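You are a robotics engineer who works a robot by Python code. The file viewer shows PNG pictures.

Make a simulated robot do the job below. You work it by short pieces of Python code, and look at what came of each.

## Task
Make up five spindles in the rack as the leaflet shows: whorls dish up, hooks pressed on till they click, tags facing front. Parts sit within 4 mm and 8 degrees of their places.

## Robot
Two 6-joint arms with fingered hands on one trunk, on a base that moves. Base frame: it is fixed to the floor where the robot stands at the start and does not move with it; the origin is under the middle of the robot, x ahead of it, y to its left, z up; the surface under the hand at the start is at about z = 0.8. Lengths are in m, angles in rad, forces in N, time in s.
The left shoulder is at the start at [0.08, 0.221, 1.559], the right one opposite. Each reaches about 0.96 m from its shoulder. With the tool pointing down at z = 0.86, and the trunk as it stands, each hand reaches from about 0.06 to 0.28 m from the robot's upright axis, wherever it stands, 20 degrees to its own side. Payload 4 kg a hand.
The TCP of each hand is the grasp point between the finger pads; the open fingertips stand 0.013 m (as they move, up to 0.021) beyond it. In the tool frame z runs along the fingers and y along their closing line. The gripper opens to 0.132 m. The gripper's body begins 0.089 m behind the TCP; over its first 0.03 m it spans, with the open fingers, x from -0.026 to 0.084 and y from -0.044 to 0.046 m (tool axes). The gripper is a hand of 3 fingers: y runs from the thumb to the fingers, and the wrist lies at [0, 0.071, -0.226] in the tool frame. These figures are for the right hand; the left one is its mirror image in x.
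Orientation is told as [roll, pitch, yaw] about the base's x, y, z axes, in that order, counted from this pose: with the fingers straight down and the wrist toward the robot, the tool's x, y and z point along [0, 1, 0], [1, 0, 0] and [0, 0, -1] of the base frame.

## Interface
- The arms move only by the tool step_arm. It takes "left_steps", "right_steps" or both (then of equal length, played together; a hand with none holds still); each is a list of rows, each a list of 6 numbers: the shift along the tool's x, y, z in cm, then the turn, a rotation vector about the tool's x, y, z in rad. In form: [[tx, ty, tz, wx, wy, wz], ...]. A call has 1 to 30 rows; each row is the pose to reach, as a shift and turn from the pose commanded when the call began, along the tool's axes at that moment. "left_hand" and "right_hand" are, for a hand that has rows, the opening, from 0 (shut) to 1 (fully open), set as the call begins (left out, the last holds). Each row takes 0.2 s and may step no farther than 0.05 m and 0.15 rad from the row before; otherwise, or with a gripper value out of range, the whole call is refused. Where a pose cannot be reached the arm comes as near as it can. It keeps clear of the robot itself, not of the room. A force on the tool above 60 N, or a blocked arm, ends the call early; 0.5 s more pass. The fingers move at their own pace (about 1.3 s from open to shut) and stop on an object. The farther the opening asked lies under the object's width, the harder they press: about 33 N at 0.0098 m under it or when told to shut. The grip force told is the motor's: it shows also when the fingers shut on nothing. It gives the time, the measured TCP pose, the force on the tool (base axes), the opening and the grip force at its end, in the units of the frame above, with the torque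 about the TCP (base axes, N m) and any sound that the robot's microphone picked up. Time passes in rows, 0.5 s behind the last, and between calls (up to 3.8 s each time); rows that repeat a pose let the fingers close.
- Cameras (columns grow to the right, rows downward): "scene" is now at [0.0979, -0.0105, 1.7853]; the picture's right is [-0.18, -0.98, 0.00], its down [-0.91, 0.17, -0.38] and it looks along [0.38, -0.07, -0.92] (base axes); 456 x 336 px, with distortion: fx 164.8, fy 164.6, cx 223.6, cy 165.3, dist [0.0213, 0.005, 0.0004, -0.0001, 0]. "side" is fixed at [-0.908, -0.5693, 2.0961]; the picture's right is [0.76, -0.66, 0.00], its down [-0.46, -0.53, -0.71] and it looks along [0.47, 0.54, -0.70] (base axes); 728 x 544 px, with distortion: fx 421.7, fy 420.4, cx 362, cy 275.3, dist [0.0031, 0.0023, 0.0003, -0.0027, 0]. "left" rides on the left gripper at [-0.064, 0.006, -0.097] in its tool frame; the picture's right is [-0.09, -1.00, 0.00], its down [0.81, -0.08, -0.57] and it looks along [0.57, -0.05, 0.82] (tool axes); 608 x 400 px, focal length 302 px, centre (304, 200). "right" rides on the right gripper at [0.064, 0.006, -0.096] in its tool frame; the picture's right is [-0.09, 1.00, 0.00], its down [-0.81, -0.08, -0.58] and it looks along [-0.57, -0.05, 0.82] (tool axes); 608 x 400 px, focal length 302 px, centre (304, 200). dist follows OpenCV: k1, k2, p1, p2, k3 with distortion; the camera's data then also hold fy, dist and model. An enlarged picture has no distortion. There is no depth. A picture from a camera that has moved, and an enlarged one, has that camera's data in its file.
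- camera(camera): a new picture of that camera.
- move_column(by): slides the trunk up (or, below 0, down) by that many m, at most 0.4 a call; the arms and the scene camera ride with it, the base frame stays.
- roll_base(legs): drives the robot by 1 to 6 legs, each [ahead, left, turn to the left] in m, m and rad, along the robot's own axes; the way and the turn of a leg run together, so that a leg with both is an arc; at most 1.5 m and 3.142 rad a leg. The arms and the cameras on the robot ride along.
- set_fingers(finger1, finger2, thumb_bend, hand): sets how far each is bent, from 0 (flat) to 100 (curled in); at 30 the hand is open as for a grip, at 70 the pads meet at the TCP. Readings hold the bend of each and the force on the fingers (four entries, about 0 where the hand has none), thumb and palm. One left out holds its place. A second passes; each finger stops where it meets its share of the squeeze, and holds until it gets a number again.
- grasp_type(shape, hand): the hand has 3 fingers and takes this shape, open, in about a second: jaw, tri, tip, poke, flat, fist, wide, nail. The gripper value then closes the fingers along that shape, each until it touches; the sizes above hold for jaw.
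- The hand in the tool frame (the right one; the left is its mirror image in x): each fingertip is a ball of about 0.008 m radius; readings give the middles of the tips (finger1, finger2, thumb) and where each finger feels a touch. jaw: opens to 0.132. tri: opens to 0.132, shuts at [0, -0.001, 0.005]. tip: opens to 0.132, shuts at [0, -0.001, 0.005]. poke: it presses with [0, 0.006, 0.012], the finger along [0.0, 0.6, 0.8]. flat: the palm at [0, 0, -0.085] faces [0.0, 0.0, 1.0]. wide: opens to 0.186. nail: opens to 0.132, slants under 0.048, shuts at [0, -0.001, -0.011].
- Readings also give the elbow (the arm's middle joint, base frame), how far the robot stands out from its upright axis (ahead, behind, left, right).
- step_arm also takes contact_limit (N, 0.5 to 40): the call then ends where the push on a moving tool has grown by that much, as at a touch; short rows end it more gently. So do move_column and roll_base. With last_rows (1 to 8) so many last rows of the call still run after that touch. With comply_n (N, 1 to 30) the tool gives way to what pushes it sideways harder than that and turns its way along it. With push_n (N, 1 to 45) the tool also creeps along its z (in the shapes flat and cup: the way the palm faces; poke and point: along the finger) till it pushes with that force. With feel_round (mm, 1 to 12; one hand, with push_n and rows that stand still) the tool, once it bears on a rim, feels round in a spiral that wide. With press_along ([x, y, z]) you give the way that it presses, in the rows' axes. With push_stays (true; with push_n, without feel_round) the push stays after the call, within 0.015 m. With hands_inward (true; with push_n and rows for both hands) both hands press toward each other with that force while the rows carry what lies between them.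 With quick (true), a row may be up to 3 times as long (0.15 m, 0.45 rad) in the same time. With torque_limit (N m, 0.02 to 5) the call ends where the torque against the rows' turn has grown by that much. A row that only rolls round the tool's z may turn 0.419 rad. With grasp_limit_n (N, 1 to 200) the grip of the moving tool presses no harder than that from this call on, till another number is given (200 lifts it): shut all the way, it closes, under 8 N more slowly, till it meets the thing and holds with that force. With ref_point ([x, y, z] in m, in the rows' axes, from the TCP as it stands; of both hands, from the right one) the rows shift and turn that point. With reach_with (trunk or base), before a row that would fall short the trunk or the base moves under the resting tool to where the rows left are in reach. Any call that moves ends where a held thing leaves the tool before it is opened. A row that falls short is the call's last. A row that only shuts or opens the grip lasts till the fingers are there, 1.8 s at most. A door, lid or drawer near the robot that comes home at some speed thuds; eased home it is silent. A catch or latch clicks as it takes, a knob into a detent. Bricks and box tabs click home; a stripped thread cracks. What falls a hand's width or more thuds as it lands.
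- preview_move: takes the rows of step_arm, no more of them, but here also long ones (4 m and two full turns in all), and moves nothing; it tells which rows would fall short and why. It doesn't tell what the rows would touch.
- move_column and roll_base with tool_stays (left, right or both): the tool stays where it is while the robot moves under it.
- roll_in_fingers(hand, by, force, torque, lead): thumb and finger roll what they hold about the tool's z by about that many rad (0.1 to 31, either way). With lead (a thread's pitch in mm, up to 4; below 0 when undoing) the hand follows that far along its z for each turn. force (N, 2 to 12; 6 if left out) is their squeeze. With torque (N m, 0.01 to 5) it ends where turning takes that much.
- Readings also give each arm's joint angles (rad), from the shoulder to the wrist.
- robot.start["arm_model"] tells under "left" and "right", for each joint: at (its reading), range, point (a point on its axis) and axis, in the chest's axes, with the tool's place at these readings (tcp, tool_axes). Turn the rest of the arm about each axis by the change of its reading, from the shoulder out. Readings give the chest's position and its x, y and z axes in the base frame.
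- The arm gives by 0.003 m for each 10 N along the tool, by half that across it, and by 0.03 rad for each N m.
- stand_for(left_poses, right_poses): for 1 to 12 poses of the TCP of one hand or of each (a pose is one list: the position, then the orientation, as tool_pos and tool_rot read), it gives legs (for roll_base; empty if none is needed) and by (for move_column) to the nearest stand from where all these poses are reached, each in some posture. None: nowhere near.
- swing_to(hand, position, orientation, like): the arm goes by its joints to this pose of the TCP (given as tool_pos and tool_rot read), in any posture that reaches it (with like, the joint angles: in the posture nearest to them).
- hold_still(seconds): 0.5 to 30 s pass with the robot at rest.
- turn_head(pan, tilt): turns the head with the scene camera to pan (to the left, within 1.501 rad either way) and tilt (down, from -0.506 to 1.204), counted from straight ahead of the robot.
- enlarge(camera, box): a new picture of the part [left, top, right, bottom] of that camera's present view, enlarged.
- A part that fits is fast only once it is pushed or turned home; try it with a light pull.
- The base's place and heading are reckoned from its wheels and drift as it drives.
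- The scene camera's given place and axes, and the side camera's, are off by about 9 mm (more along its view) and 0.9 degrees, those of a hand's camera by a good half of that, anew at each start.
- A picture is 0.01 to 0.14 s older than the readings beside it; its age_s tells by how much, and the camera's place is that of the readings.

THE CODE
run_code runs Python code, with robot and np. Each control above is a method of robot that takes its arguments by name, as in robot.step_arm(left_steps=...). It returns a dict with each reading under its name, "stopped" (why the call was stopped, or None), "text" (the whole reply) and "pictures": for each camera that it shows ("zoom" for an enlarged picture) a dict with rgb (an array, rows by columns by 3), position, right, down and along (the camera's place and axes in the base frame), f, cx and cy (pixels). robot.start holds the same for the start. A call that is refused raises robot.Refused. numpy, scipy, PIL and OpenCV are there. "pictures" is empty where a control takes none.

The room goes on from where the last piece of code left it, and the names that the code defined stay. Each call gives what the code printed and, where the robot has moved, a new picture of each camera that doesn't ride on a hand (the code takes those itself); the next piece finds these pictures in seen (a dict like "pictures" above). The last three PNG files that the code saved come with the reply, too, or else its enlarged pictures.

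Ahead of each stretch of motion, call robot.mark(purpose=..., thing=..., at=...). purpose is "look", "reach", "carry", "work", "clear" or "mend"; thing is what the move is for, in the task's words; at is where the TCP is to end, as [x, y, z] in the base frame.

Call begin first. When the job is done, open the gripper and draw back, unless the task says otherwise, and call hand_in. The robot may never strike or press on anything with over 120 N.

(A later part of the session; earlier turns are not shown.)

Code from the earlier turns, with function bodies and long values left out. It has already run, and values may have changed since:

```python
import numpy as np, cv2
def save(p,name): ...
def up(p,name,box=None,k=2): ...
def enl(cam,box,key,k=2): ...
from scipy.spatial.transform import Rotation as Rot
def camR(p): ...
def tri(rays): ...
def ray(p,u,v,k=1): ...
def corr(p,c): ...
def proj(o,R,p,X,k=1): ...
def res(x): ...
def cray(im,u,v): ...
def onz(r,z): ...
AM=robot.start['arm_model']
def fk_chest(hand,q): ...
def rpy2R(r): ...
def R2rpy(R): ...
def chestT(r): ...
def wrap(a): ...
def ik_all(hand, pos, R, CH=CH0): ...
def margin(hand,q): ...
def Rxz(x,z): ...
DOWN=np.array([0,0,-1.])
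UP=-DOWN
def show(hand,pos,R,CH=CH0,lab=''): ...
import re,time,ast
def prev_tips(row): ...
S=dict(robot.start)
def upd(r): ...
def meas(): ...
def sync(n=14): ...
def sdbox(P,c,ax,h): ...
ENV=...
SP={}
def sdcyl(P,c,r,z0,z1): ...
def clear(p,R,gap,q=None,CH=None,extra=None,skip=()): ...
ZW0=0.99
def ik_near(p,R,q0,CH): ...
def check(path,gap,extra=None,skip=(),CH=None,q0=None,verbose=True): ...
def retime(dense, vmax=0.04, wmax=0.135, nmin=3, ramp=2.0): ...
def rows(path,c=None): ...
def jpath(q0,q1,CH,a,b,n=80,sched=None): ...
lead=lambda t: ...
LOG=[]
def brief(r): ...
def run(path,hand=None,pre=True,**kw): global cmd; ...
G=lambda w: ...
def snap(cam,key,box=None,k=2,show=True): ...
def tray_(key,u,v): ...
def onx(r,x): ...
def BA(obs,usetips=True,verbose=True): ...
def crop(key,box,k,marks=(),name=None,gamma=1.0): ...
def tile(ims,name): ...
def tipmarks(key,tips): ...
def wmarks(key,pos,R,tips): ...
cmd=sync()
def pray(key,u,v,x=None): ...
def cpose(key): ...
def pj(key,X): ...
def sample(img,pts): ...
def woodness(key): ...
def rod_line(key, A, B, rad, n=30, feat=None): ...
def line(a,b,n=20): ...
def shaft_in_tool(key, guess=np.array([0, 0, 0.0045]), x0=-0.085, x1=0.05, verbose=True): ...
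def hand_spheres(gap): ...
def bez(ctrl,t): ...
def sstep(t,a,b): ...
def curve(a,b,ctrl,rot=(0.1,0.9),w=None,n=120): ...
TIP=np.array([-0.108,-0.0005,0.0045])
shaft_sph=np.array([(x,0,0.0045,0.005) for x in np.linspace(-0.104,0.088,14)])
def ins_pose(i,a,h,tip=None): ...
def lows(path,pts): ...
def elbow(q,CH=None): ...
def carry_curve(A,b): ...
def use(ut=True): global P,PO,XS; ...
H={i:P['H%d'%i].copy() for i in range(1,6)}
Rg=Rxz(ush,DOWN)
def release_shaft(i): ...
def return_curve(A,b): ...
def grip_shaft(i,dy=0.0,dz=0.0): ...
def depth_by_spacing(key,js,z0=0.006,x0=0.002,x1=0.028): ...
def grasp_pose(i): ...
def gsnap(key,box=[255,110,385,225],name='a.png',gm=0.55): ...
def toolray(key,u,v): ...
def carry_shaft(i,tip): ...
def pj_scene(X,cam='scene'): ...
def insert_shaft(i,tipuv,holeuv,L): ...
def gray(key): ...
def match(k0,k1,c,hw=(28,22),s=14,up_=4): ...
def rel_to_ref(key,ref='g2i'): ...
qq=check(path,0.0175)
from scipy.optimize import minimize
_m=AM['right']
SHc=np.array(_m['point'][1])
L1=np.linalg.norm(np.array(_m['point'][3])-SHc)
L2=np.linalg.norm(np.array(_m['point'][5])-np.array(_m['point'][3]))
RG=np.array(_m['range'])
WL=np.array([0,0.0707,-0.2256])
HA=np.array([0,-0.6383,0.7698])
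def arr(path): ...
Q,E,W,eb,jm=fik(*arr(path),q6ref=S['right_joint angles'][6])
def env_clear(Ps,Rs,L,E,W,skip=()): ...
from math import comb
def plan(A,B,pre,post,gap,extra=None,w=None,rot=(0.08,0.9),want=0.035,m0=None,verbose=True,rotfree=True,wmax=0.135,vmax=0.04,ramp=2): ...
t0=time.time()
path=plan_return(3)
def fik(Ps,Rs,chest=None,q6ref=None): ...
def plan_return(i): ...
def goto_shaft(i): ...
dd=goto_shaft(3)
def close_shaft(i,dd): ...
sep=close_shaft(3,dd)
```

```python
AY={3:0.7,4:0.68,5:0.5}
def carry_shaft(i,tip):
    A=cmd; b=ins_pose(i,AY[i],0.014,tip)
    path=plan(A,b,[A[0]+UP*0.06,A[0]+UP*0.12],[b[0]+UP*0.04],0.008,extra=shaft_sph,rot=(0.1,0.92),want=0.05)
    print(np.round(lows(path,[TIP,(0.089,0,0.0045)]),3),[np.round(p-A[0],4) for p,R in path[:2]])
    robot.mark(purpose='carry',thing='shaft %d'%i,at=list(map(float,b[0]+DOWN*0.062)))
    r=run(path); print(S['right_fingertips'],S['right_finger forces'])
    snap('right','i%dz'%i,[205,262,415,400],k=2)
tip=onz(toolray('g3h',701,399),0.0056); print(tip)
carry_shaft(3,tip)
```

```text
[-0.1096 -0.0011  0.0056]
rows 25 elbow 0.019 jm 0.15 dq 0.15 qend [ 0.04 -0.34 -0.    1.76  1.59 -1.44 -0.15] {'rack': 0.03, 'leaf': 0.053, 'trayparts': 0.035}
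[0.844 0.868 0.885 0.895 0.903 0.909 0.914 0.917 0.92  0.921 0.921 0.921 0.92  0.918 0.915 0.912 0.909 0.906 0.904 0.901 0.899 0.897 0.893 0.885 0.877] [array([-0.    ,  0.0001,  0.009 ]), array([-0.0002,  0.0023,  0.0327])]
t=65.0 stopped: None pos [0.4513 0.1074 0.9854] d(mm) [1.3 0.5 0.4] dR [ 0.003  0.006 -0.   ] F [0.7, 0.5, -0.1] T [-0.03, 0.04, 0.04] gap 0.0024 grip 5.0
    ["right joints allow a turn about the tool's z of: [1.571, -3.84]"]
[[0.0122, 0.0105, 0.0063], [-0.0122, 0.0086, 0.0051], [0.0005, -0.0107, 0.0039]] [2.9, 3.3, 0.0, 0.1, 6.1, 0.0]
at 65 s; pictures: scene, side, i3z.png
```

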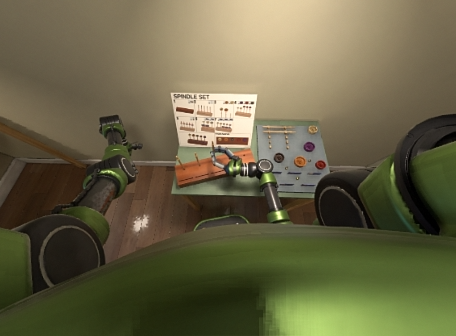

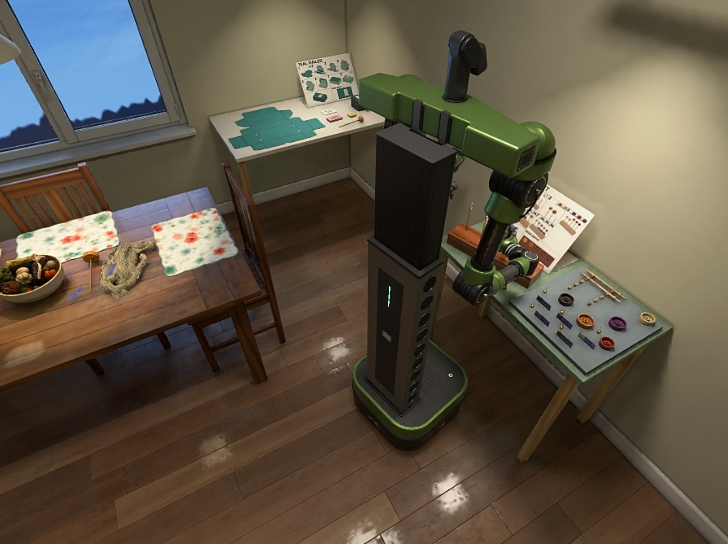

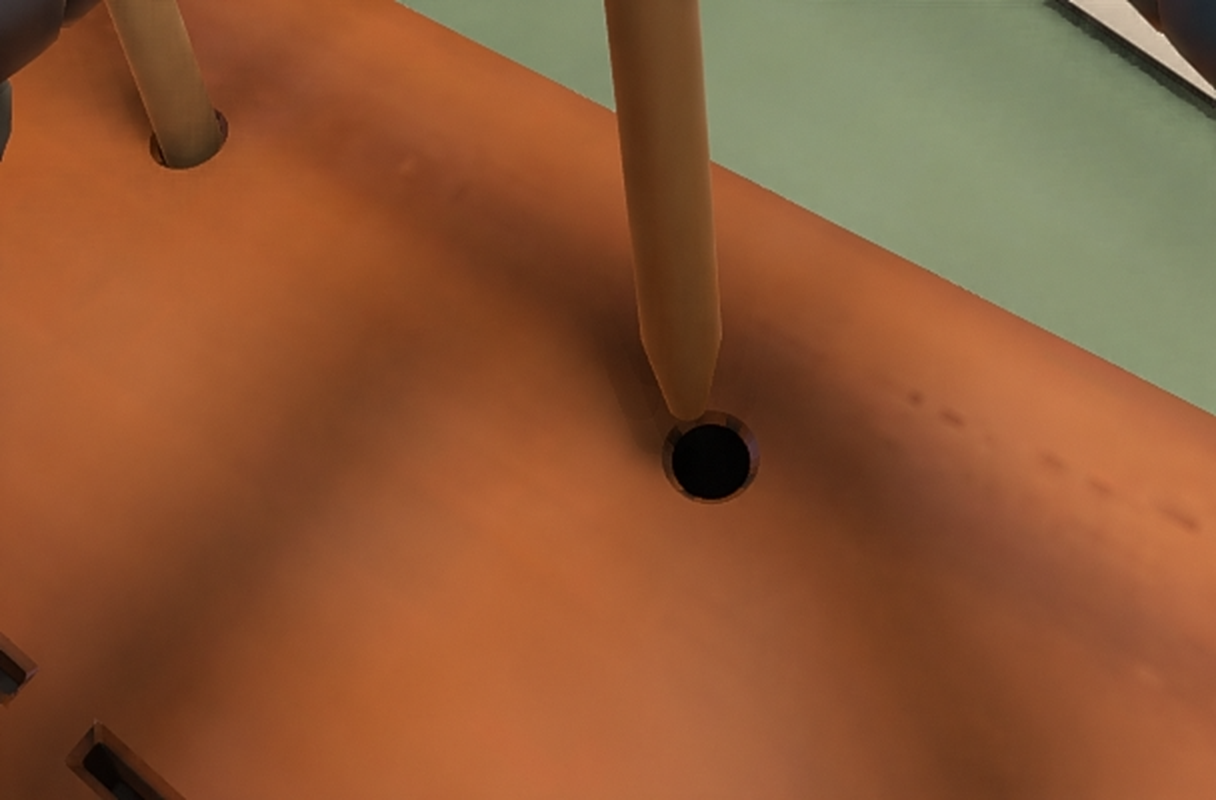

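```python
r=insert_shaft(3,(688,411),(711,457),0.1096)
snap('right','i3d',k=2)
```

```text
tip [-0.1096 -0.0025  0.0044] hole [-0.1236 -0.0008  0.0073] dl [0.0034 0.0006 0.    ] h 0.01404222454981588
t=68.1 stopped: stopped in row 13 (right hand): the force on the tool changed by as much as was asked; the commanded pose now lies on the row's line, as far along as the tool got pos [0.4529 0.1063 0.9329] d(mm) [-0.4 -0.8  0.5] dR [ 0.003  0.007 -0.   ] F [0.2, 0.3, -0.2] T [0.02, 0.0, -0.03] gap 0.0029 grip 5.1
    ["right joints allow a turn about the tool's z of: [1.571, -2.269]", "stopped in row 13 (right hand): the force on the tool changed by as much as was asked; the commanded pose now lies on the row's line, as far along as the tool got"]
depth 0.03863817237847475
at 68 s; pictures: scene, side, i3d.png
```

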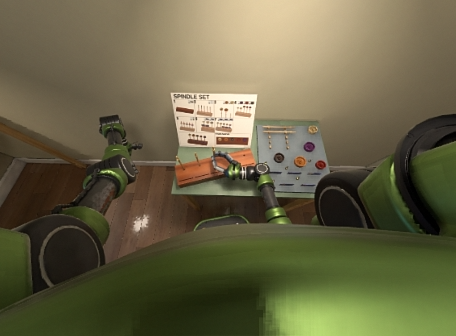

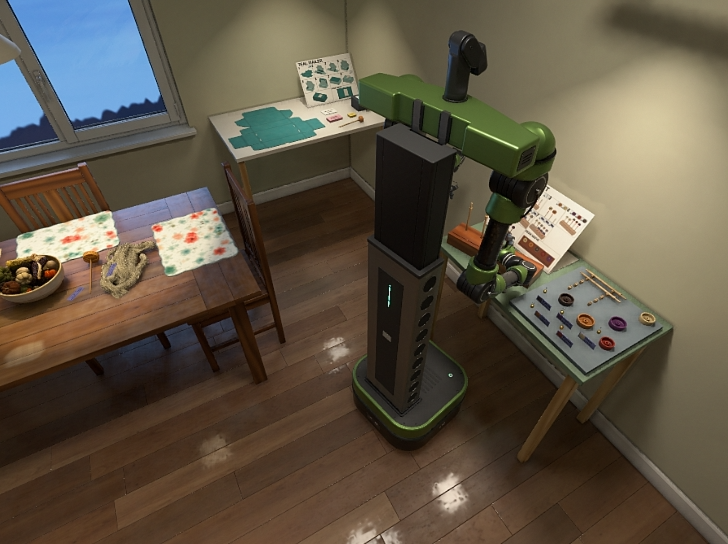

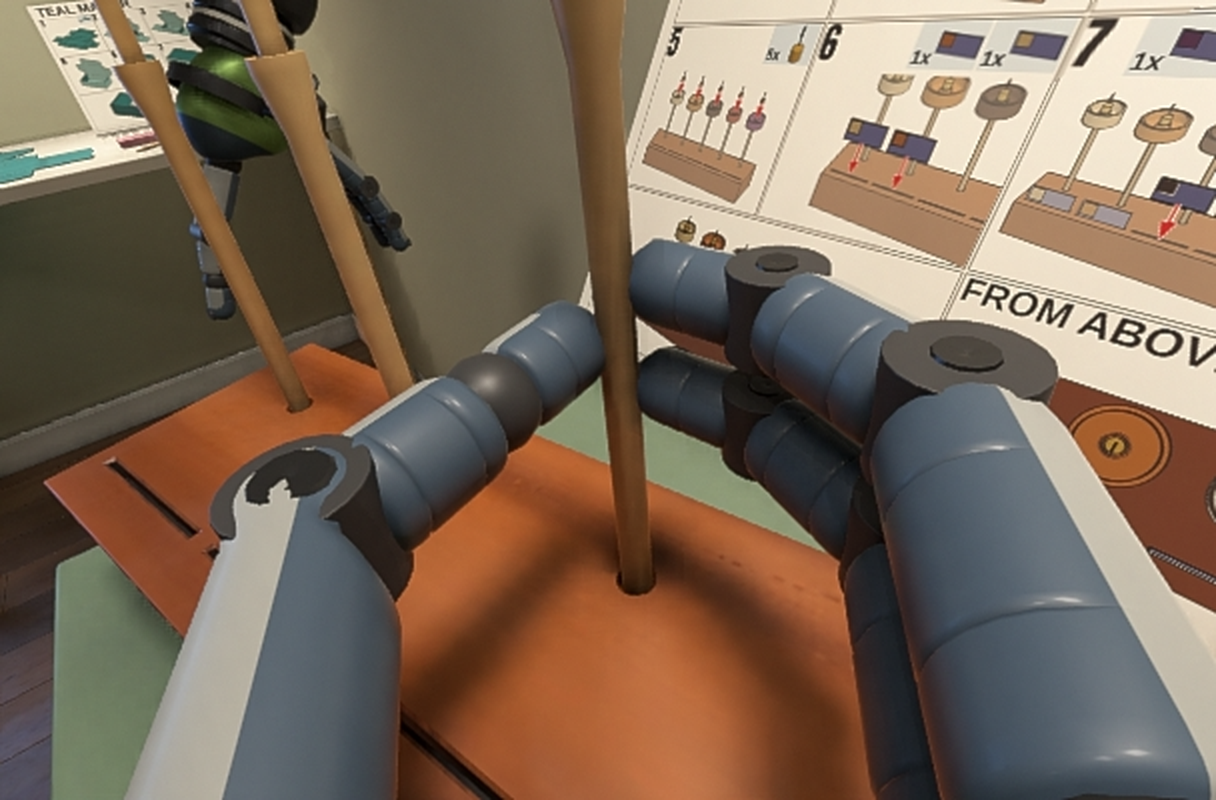

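```python
A=cmd; r=run([(A[0]+DOWN*0.0035*(k+1),A[1]) for k in range(4)],contact_limit=3); print('more',A[0][2]-cmd[0][2])
snap('right','i3e',k=2)
```

```text
t=69.1 stopped: stopped in row 2 (right hand): the force on the tool changed by as much as was asked; the commanded pose now lies on the row's line, as far along as the tool got pos [0.4544 0.1062 0.9328] d(mm) [ 1. -1.  1.] dR [-0.002 -0.001 -0.   ] F [-0.7, 0.0, -0.7] T [0.01, 0.0, 0.0] gap 0.0029 grip 4.6
    ["right joints allow a turn about the tool's z of: [1.571, -2.269]", "stopped in row 2 (right hand): the force on the tool changed by as much as was asked; the commanded pose now lies on the row's line, as far along as the tool got"]
more 0.0005512494042154703
at 69 s; pictures: scene, side, i3e.png
```

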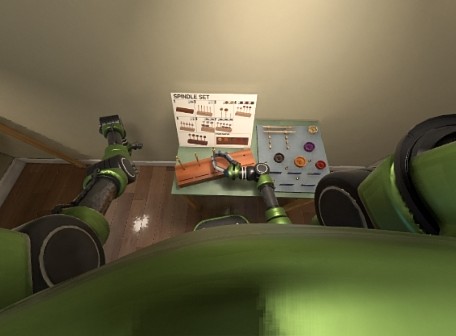

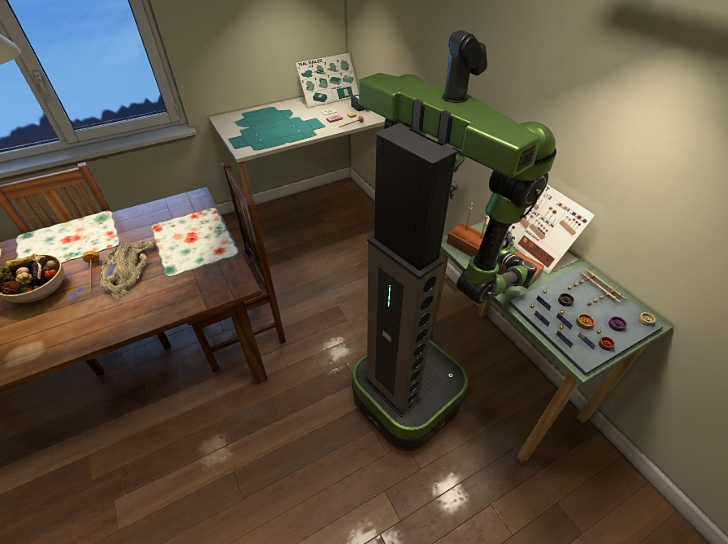

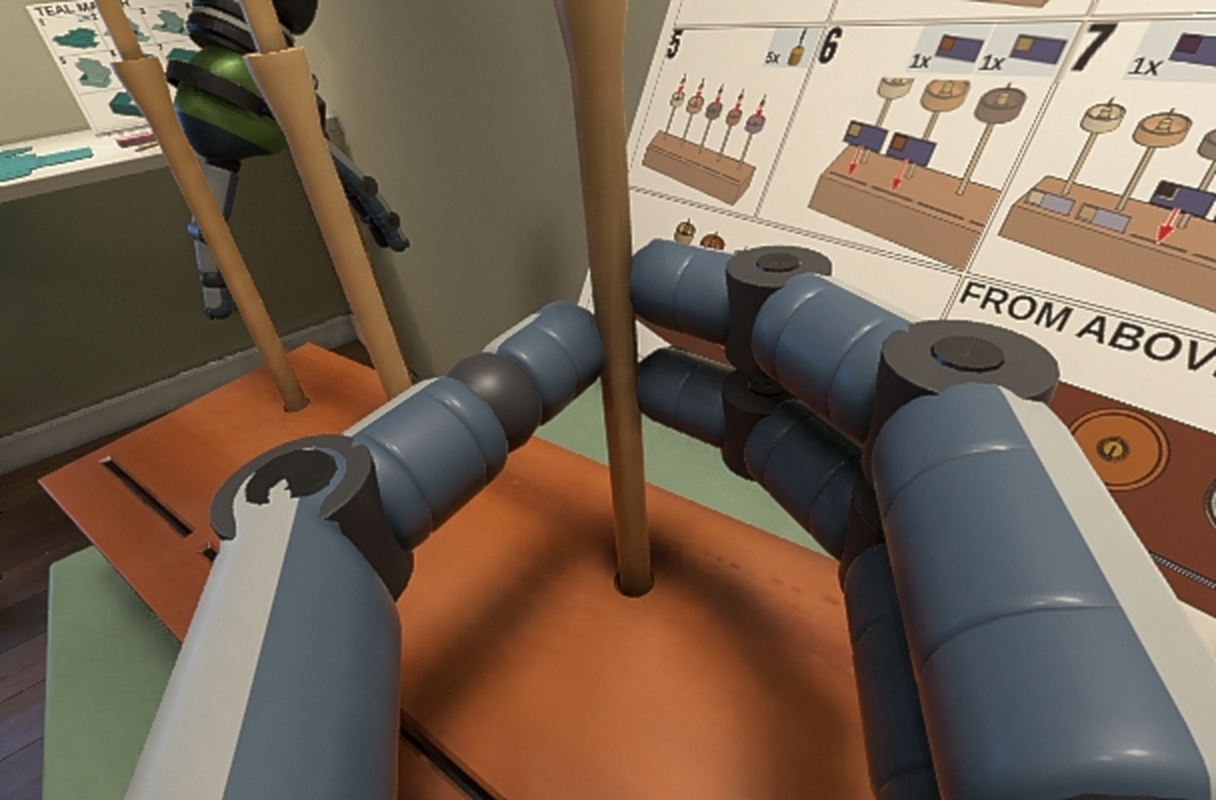

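```python
c=pj_scene(H[3]+UP*0.08); snap('scene','i3c',[c[0]-42,c[1]-30,c[0]+42,c[1]+32],k=3)
snap('side','i3s',[450,190,570,300],k=2)
print(LOG[-1][0]['text'])
```

```text
clock: 69.1
left_tool_pos: [0.5695, 0.5386, 0.8222]
left_tool_rot: [-0.002, 0.002, 0.0]
left_force: [-0.6, -0.5, -1.1]
left_wrist_torque: [0.02, 0.02, -0.02]
left_finger_gap: 0.1321
left_grip_force: 0.1
left_shape: jaw
left_bend: [30.0, 30.0, 30.0]
left_finger forces: [0.1, 0.0, 0.0, 0.0, 0.0, 0.0]
left_fingertips: [[-0.012, 0.0734, 0.0044], [0.0122, 0.0747, 0.0041], [-0.0003, -0.0753, 0.0038]]
left_joint angles: [0.309, 0.67, 0.0, 0.653, -0.215, -1.99, -0.328]
left_elbow: [0.33, 0.4397, 1.1695]
right_tool_pos: [0.4544, 0.1062, 0.9328]
right_tool_rot: [1.57, -0.002, -0.871]
right_force: [-0.7, 0.0, -0.7]
right_wrist_torque: [0.01, 0.0, 0.0]
right_finger_gap: 0.0029
right_grip_force: 4.6
right_shape: jaw
right_bend: [69.0, 69.0, 69.0]
right_finger forces: [3.4, 3.0, 0.1, 0.0, 6.7, 0.0]
right_fingertips: [[0.0117, 0.0104, 0.0054], [-0.0122, 0.0086, 0.0051], [0.0005, -0.0107, 0.0039]]
right_touch: [[0.0119, 0.0047, 0.0053], [-0.0111, 0.0035, 0.0049], [-0.0003, -0.0038, 0.005]]
right_joint angles: [0.047, -0.29, 0.0, 1.562, 1.607, -1.45, -0.304]
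right_elbow: [0.008, -0.0796, 1.0692]
right joints allow a turn about the tool's z of: [1.571, -2.269]
trunk travel left (down, up): [-0.693, 0.147]
robot x, y, heading: [0.0002, 0.1411, 0.0]
stands out: [0.703, 0.29, 0.449, 0.295]
chest position: [0.003, 0.1401, 1.4409]
chest axes: [[1.0, -0.0004, -0.0022], [0.0004, 1.0, -0.0006], [0.0022, 0.0006, 1.0]]
head pan, tilt: [-0.182, 1.175]
stopped in row 2 (right hand): the force on the tool changed by as much as was asked; the commanded pose now lies on the row's line, as far along as the tool got
at 69 s; pictures: i3c.png, i3s.png
```

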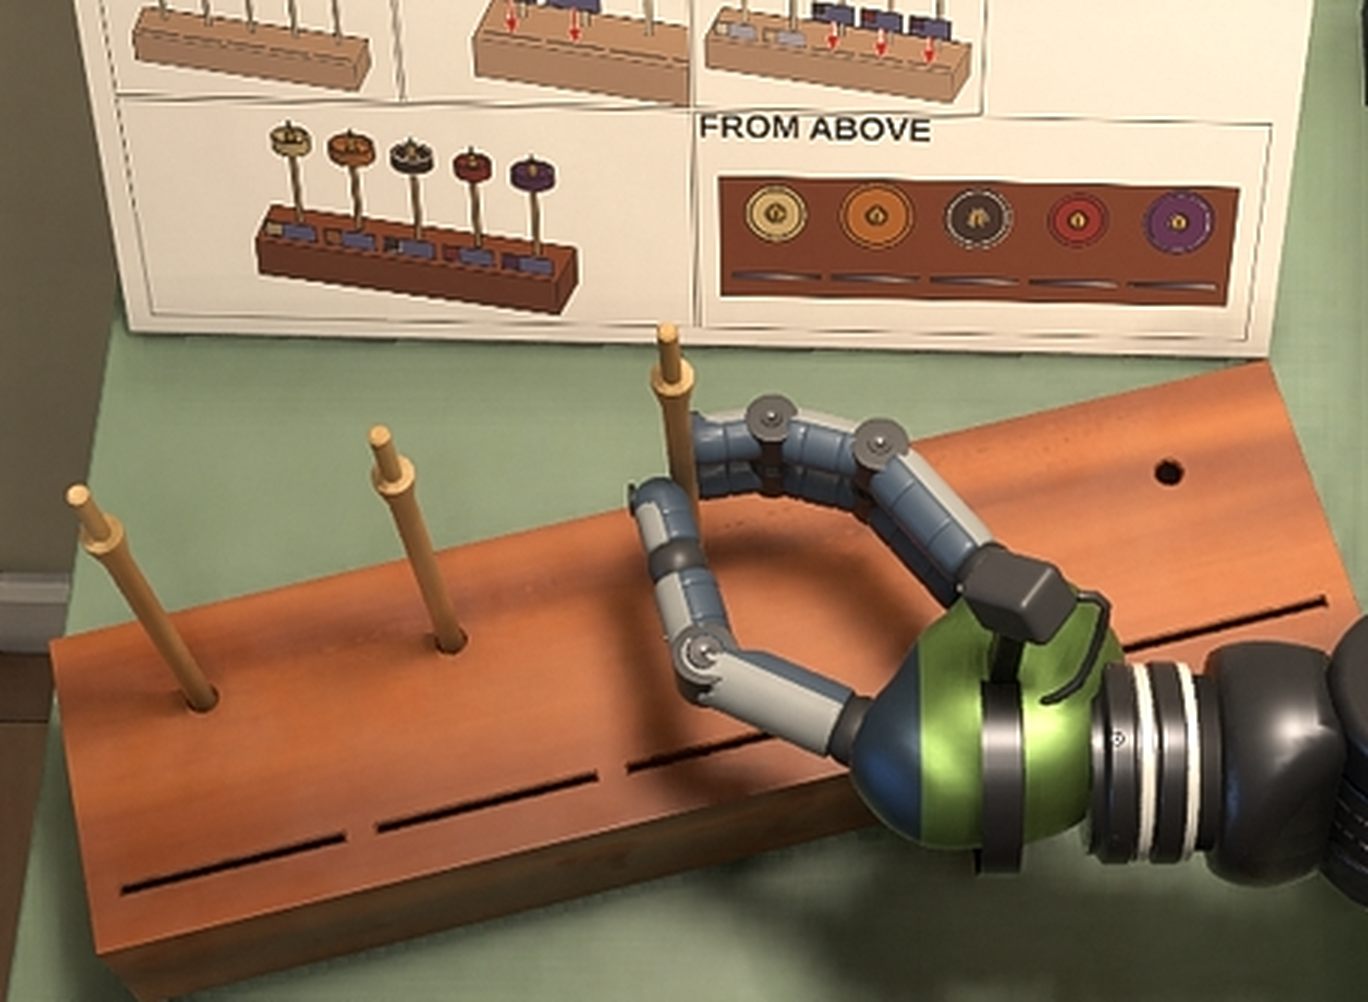

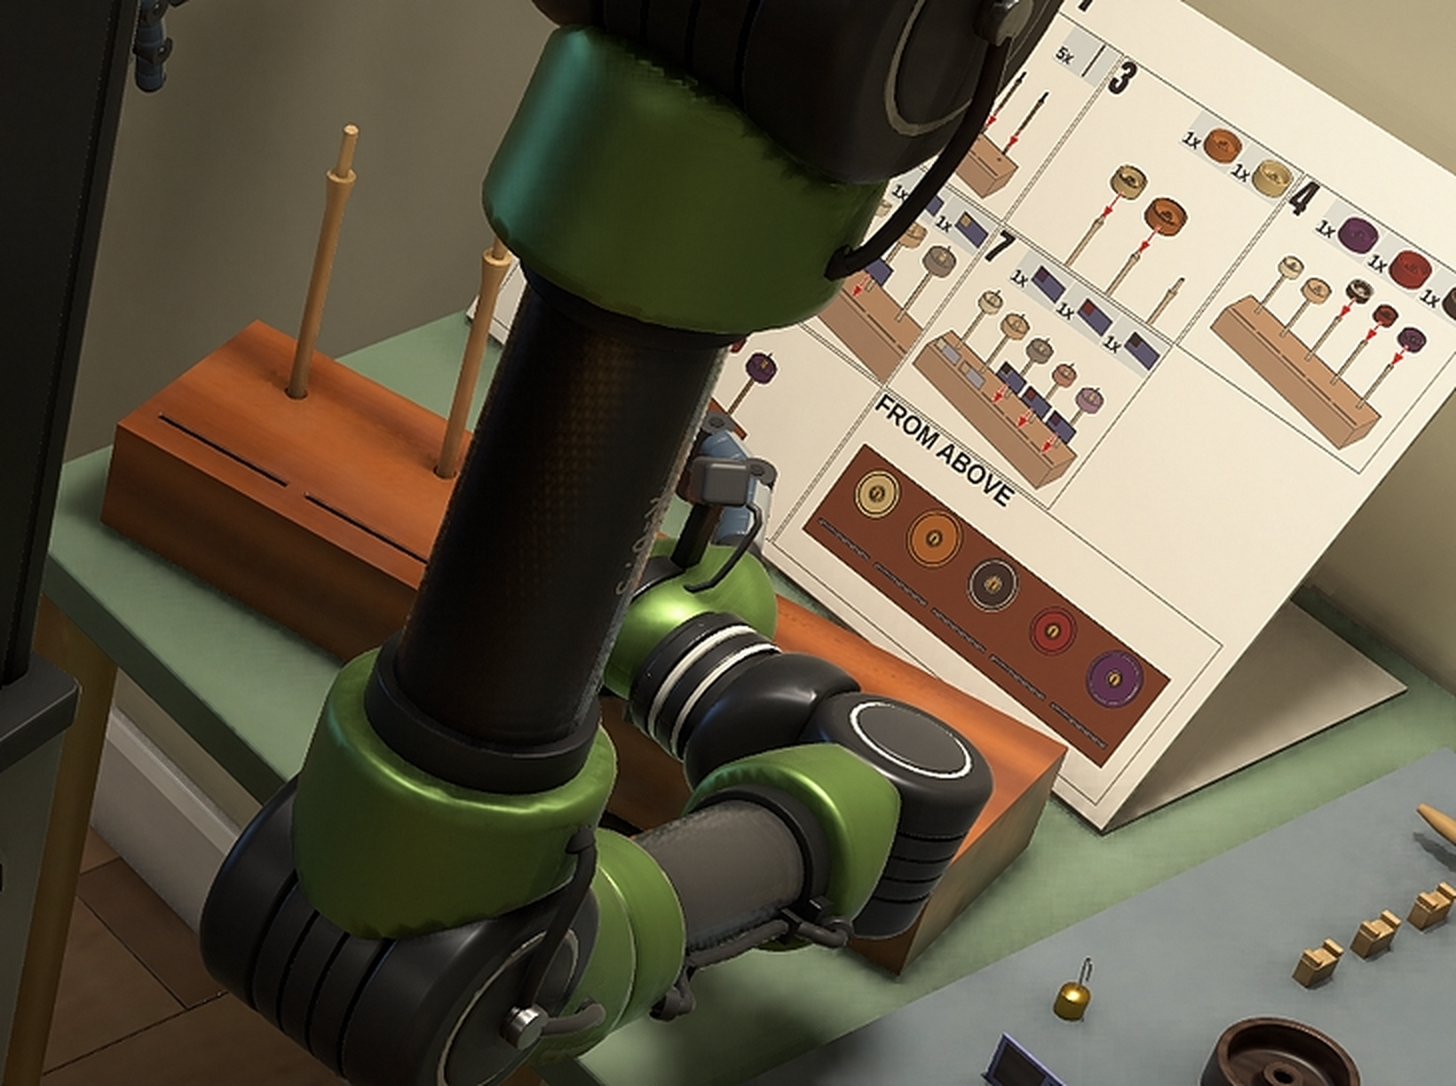

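```python
robot.mark(purpose='clear',thing='shaft 3',at=list(map(float,cmd[0]-cmd[1][:,2]*0.035)))
r=run([cmd],hand=G(0.0175))
c=pj_scene(H[3]+UP*0.08); snap('scene','i3c2',[c[0]-42,c[1]-30,c[0]+42,c[1]+32],k=3)
snap('right','i3f',k=2)
```

```text
t=70.4 stopped: None pos [0.4543 0.1062 0.9329] d(mm) [ 0.9 -1.   1.1] dR [-0.002 -0.001 -0.   ] F [0.4, 0.4, -0.3] T [0.03, 0.01, 0.0] gap 0.0175 grip 0.1
    ["right joints allow a turn about the tool's z of: [1.571, -2.269]"]
at 70 s; pictures: scene, side, i3c2.png, i3f.png
```

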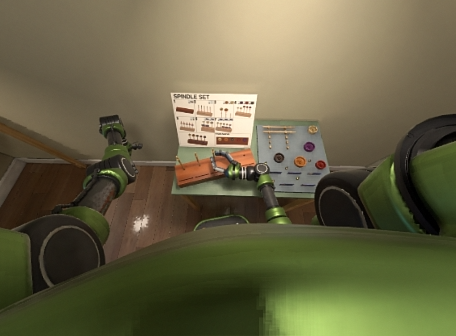

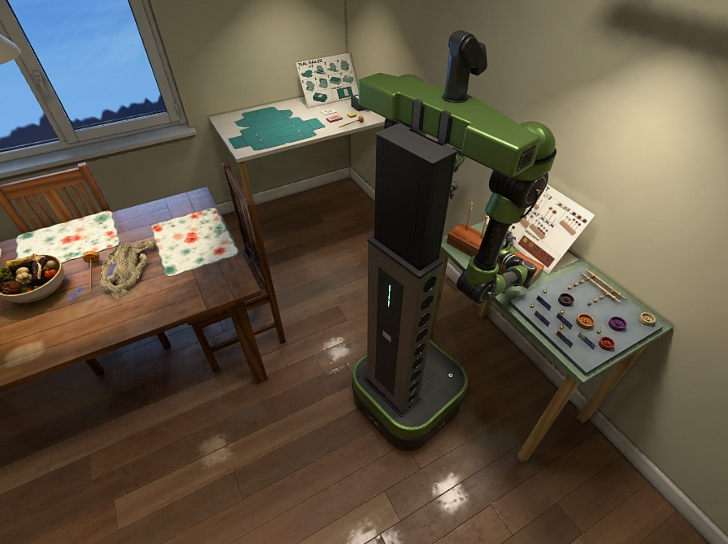

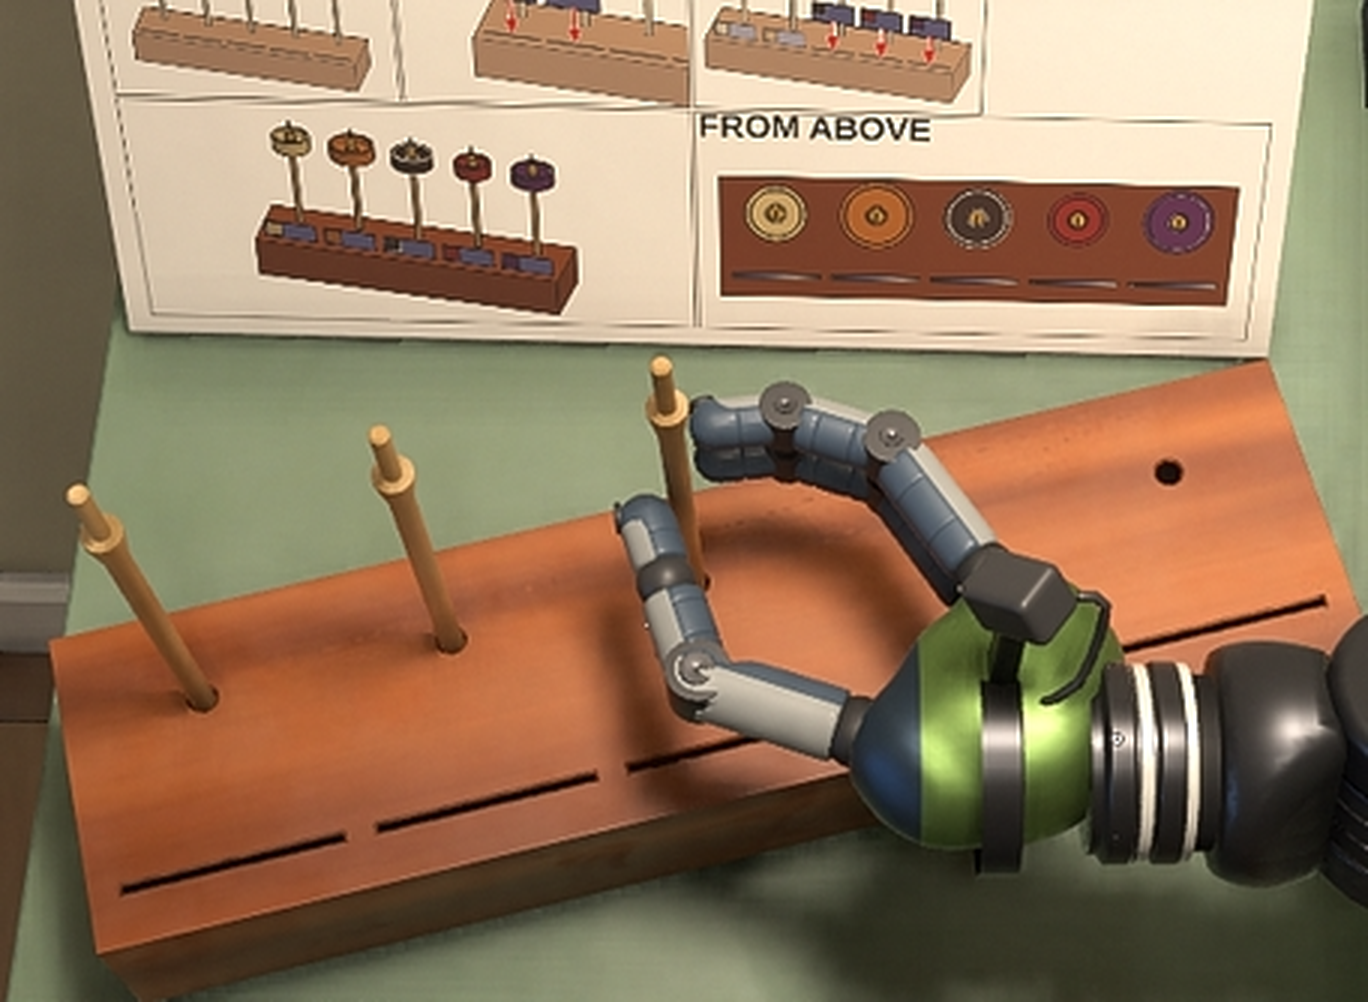

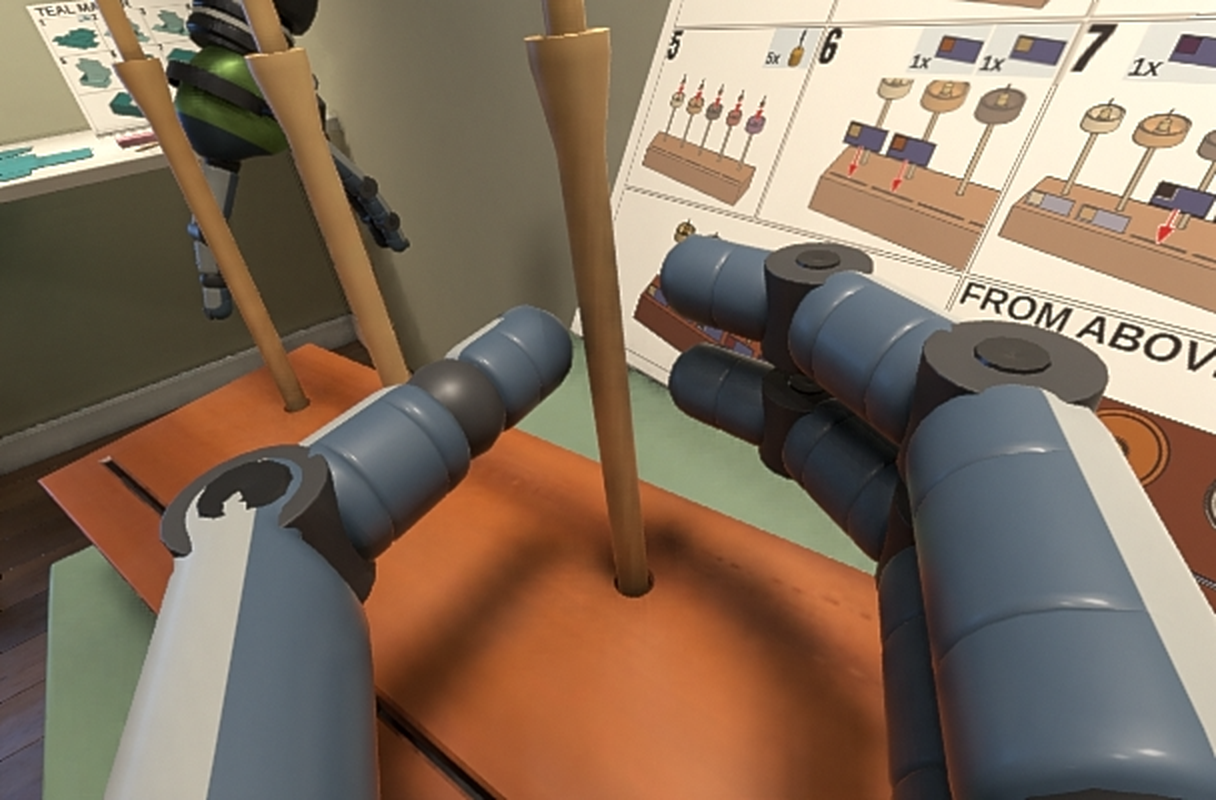

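```python
SP[3]=(1.012,0)
def plan_return(i,bk=0.015):
    A=cmd; b=grasp_pose(i); b0=(b[0]+UP*0.025,b[1]); back=-A[1][:,2]
    return plan(A,b0,[A[0]+back*bk,A[0]+back*(bk+0.01)+UP*0.02],[b0[0]+UP*0.1,b0[0]+UP*0.05],0.0175,rot=(0.08,0.87),want=0.05)
def goto_shaft(i,path):
    b=grasp_pose(i)
    robot.mark(purpose='reach',thing='shaft %d'%i,at=list(map(float,b[0])))
    run(path); key='p%d'%i; snap('right',key,k=2,show=False)
    f,X,cc=shaft_in_tool(key,np.array([0,0,0.031]),x0=0.0,x1=0.05); dy=np.clip(np.polyval(f,0.01)+0.0004,-0.002,0.002)
    b=(b[0]+Rg[:,1]*dy+UP*0.0004,b[1]); run(retime(line(cmd,b),vmax=0.009,ramp=1))
    snap('right','q%d'%i,k=2); return rel_to_ref('q%d'%i)
path=plan_return(4,0.05); print([np.round(cmd[1].T@(p-cmd[0])*1000,1) for p,R in path[:4]],[round(clear(p,R,0.0175)['sp3'],3) for p,R in path[:6]])
```

```text
rows 25 elbow 0.019 jm 0.12 dq 0.18 qend [ 0.45  0.31 -0.    1.35  0.18 -0.99  2.86] {'wall': 0.056, 'rack': 0.051, 'leaf': 0.048, 'trayparts': 0.04, 'sp3': 0.014}
[array([ 0.3,  0.1, -9.1]), array([  2.7,   2.8, -25.7]), array([  4.8,   9.5, -33.2]), array([  6.4,  19. , -37.6])] [-0.001, 0.01, 0.014, 0.018, 0.024, 0.033]
at 70 s; pictures: none, as the robot has not moved
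```

```python
dd=goto_shaft(4,path)
```

```text
t=75.9 stopped: None pos [ 0.5936 -0.3121  0.8628] d(mm) [ 0.6 -1.6 -1. ] dR [0.002 0.008 0.002] F [0.0, -0.5, 0.8] T [0.0, 0.0, 0.01] gap 0.0174 grip 0.1
    ["right joints allow a turn about the tool's z of: [0.0, -2.618]"]
n 39 y(x) slope -0.0056 y0 0.84 mm radius 4.549
t=77.2 stopped: None pos [ 0.5924 -0.3108  0.8382] d(mm) [ 0.6 -0.5 -1. ] dR [0.002 0.008 0.002] F [0.8, 0.5, 0.1] T [-0.02, -0.01, -0.02] gap 0.0174 grip 0.0
    ["right joints allow a turn about the tool's z of: [0.0, -2.094]"]
scene shift in tool (mm) vs good grip [-0.55  0.67 -0.61] [0.92, 0.97] [-0.3 -0.   0.5  0.1]
at 77 s; pictures: scene, side, q4.png
```

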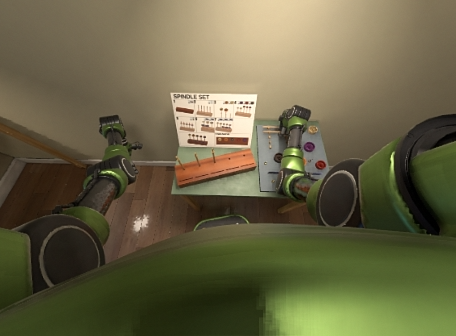

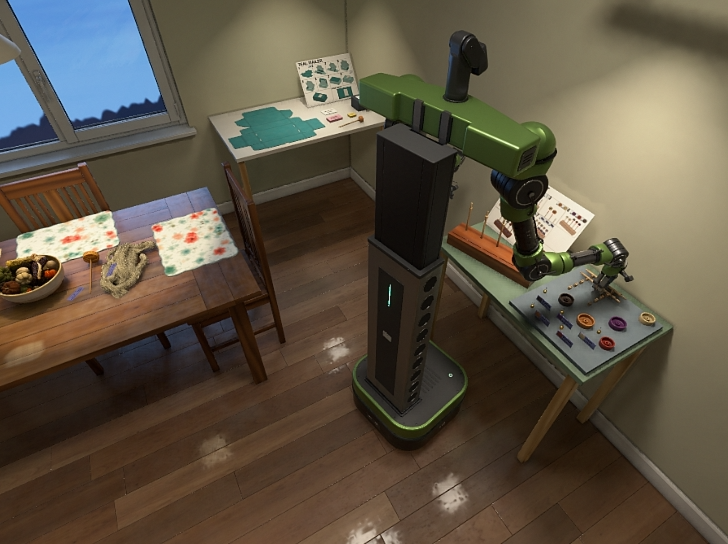

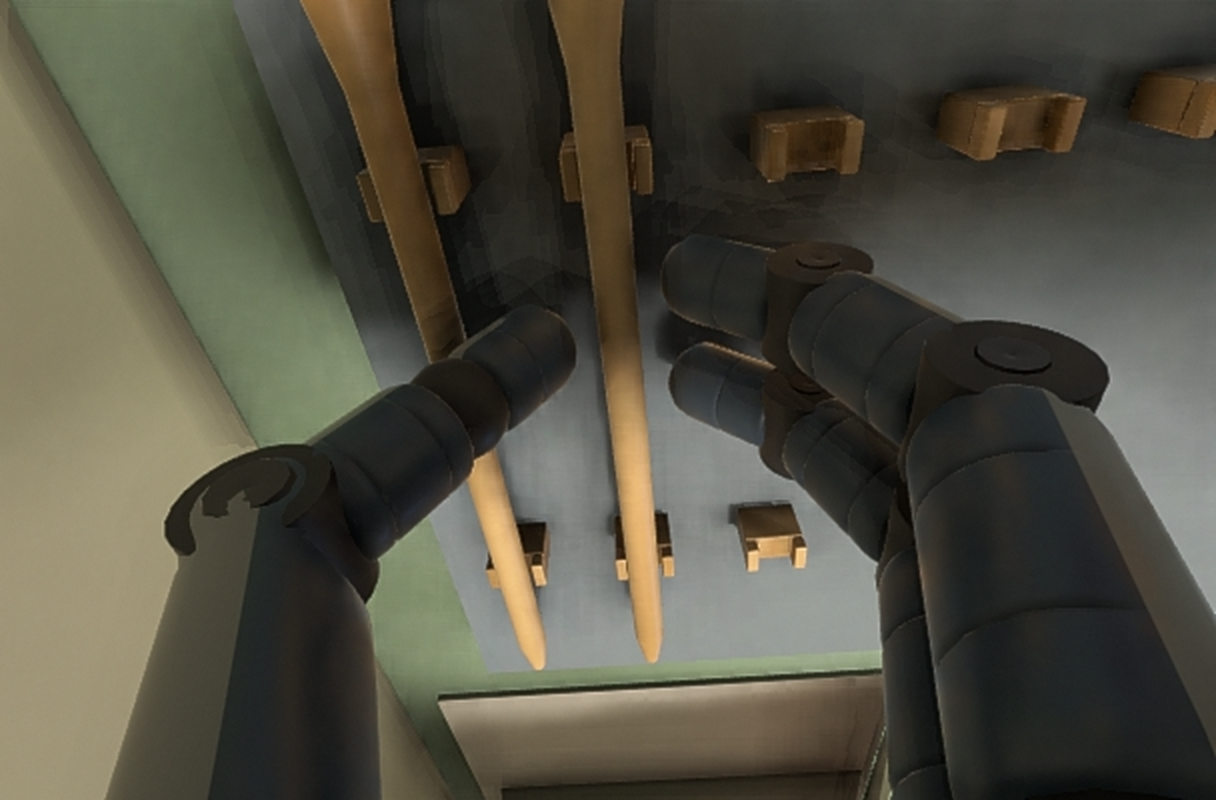

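```python
def close_shaft(i,up_):
    b=(cmd[0]+UP*up_,Rg)
    r=run([b]*3,hand=0.0,grasp_limit_n=5); print(S['right_fingertips'],S['right_finger forces'],r.get('right_touch'))
    snap('right','g%dh'%i,[205,262,415,400],k=2); snap('right','g%di'%i,k=2,show=False); return rel_to_ref('g%di'%i)
dd=close_shaft(4,0.0016)
```

```text
t=78.3 stopped: None pos [ 0.592  -0.3104  0.8413] d(mm) [ 0.2 -0.1  0.5] dR [0.002 0.008 0.002] F [-1.5, 0.3, -0.5] T [0.02, 0.04, 0.02] gap 0.0047 grip 4.3
    ["right joints allow a turn about the tool's z of: [0.0, -2.269]"]
[[0.0118, 0.0095, 0.0046], [-0.0122, 0.0098, 0.0049], [0.0, -0.011, 0.0042]] [3.4, 2.1, 0.1, 0.0, 3.8, 0.0] [[0.0119, 0.0038, 0.0061], [-0.0111, 0.0043, 0.0068], [0.0, -0.0039, 0.0065]]
scene shift in tool (mm) vs good grip [-1.09  0.41  1.42] [0.93, 0.98] [-0.2 -0.   0.3  0. ]
at 78 s; pictures: scene, side, g4h.png
```

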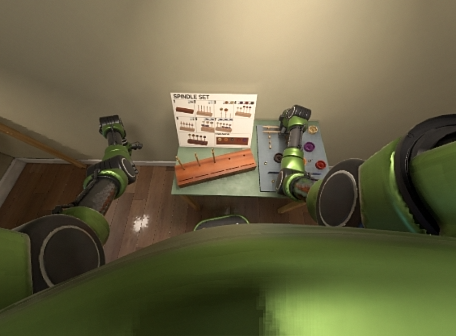

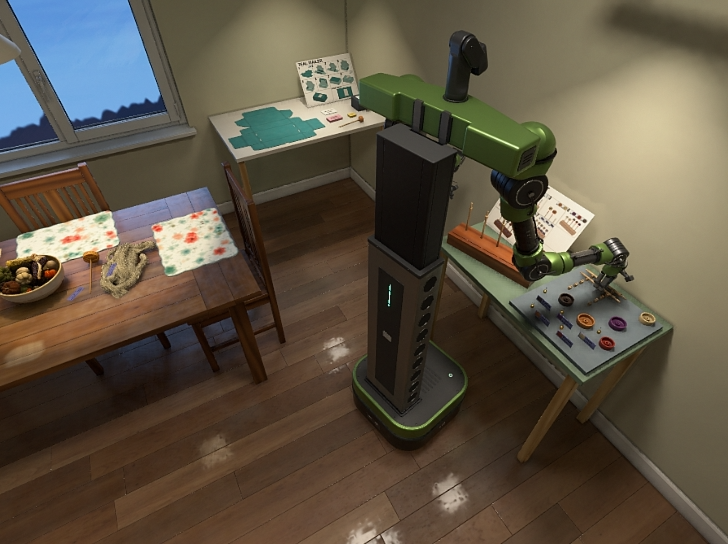

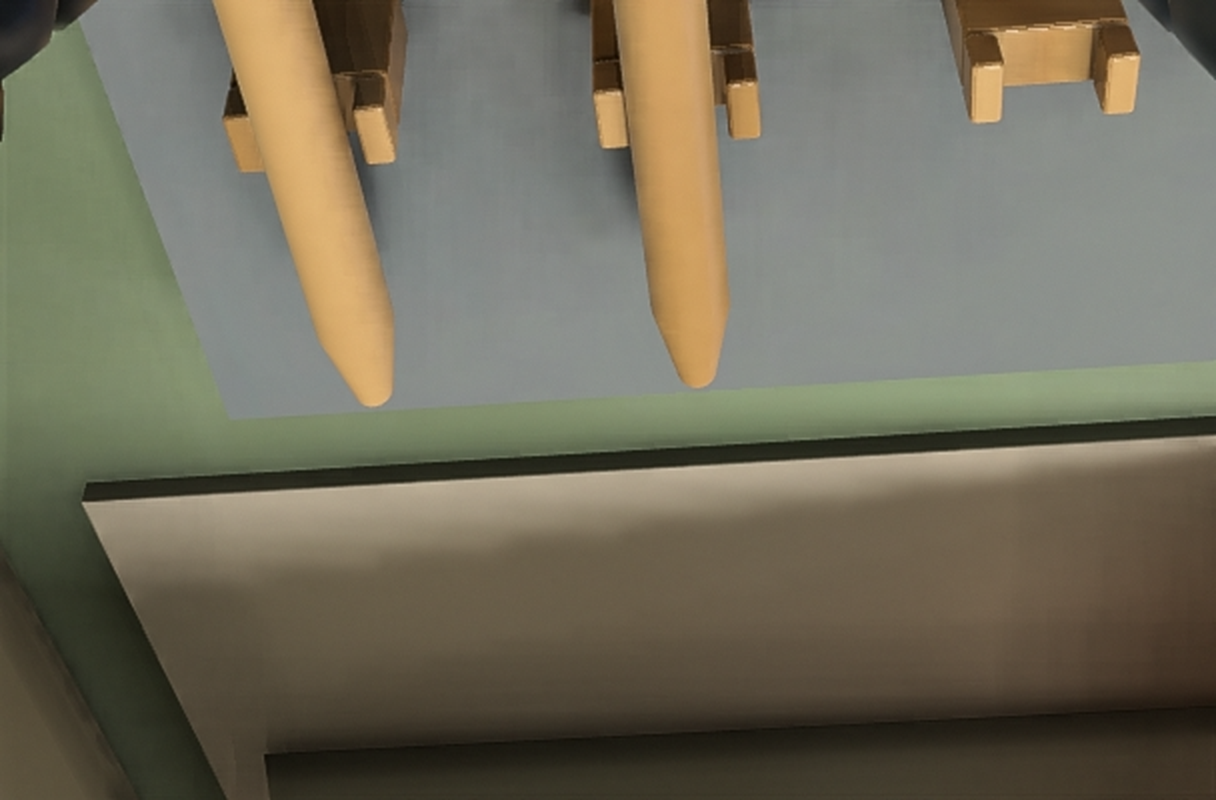

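```python
for r_,c_ in LOG:
    if r_.get('right_touch'): print(r_['clock'],r_['right_grip_force'],r_['right_finger_gap'],r_['right_touch'],[t[2] for t in r_['right_fingertips']])
```

```text
14.6 14.5 0.0058 [[0.0127, 0.0051, 0.005], [-0.0108, 0.0039, 0.0046], [0.0002, -0.0041, 0.0052]] [0.0049, 0.0044, 0.0038]
20.1 15.1 0.0053 [[0.0121, 0.0036, 0.0063], [-0.0118, 0.0035, 0.0056], [-0.0003, -0.0046, 0.0054]] [0.0049, 0.0044, 0.0038]
23.8 6.1 0.0033 [[0.0101, 0.0013, 0.0081], [-0.0107, 0.0011, 0.0081], [0.0013, -0.0034, 0.0071]] [0.003, 0.0028, 0.0006]
33.9 0.0 0.0186 [None, None, [0.0001, -0.0315, 0.0009]] [0.005, 0.0053, 0.0038]
39.6 4.8 0.004 [[0.0116, 0.0042, 0.005], [-0.0119, 0.0038, 0.0039], [0.0002, -0.0038, 0.0038]] [0.005, 0.0049, 0.0039]
45.6 4.8 0.0035 [[0.0104, 0.0039, 0.0042], [-0.0121, 0.0034, 0.005], [0.0002, -0.0038, 0.0044]] [0.005, 0.0049, 0.0039]
49.2 4.6 0.0032 [[0.0112, 0.0036, 0.0052], [-0.0123, 0.0042, 0.0052], [0.0, -0.0038, 0.0037]] [0.005, 0.0049, 0.0036]
59.5 4.9 0.0035 [[0.0115, 0.0037, 0.0048], [-0.0104, 0.0034, 0.0052], [-0.0002, -0.0038, 0.0051]] [0.0063, 0.006, 0.0039]
65.0 5.0 0.0024 [[0.012, 0.0036, 0.0051], [-0.0101, 0.0042, 0.0049], [-0.0001, -0.0047, 0.0048]] [0.0063, 0.0051, 0.0039]
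68.1 5.1 0.0029 [[0.0118, 0.0039, 0.0045], [-0.0114, 0.0032, 0.0055], [0.0007, -0.0043, 0.0043]] [0.0054, 0.0051, 0.0039]
69.1 4.6 0.0029 [[0.0119, 0.0047, 0.0053], [-0.0111, 0.0035, 0.0049], [-0.0003, -0.0038, 0.005]] [0.0054, 0.0051, 0.0039]
78.3 4.3 0.0047 [[0.0119, 0.0038, 0.0061], [-0.0111, 0.0043, 0.0068], [0.0, -0.0039, 0.0065]] [0.0046, 0.0049, 0.0042]
at 78 s; pictures: none, as the robot has not moved
```

```python
b=(cmd[0]+DOWN*0.0015,Rg)
robot.mark(purpose='mend',thing='shaft 4',at=list(map(float,b[0])))
run([cmd,b],hand=G(0.012)); snap('right','q4b',k=2,show=False); dd=rel_to_ref('q4b')
if -0.0009<dd[2]<0.0007: dd=close_shaft(4,0.0)
```

```text
t=79.8 stopped: None pos [ 0.5919 -0.3109  0.8387] d(mm) [ 0.1 -0.6 -0.6] dR [0.002 0.008 0.002] F [0.2, -0.2, 0.2] T [-0.02, 0.0, 0.0] gap 0.0117 grip 0.1
    ["right joints allow a turn about the tool's z of: [0.0, -2.094]"]
scene shift in tool (mm) vs good grip [-0.89  0.93  0.35] [0.93, 0.97] [-0.2 -0.   0.3  0. ]
t=81.0 stopped: None pos [ 0.5914 -0.3108  0.8383] d(mm) [-0.4 -0.5 -1. ] dR [0.002 0.008 0.002] F [-0.6, 0.3, 0.5] T [0.0, 0.03, 0.0] gap 0.0051 grip 5.5
    ["right joints allow a turn about the tool's z of: [0.0, -2.094]"]
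[[0.0123, 0.0097, 0.006], [-0.0116, 0.0091, 0.0047], [0.0001, -0.0114, 0.0034]] [2.9, 2.2, 0.0, 0.0, 4.0, 0.0] [[0.0123, 0.0039, 0.0058], [-0.0106, 0.0036, 0.0047], [-0.0007, -0.0043, 0.004]]
scene shift in tool (mm) vs good grip [-0.83  0.46 -0.33] [0.92, 0.98] [-0.3 -0.   0.5  0. ]
at 81 s; pictures: scene, side, g4h.png
```

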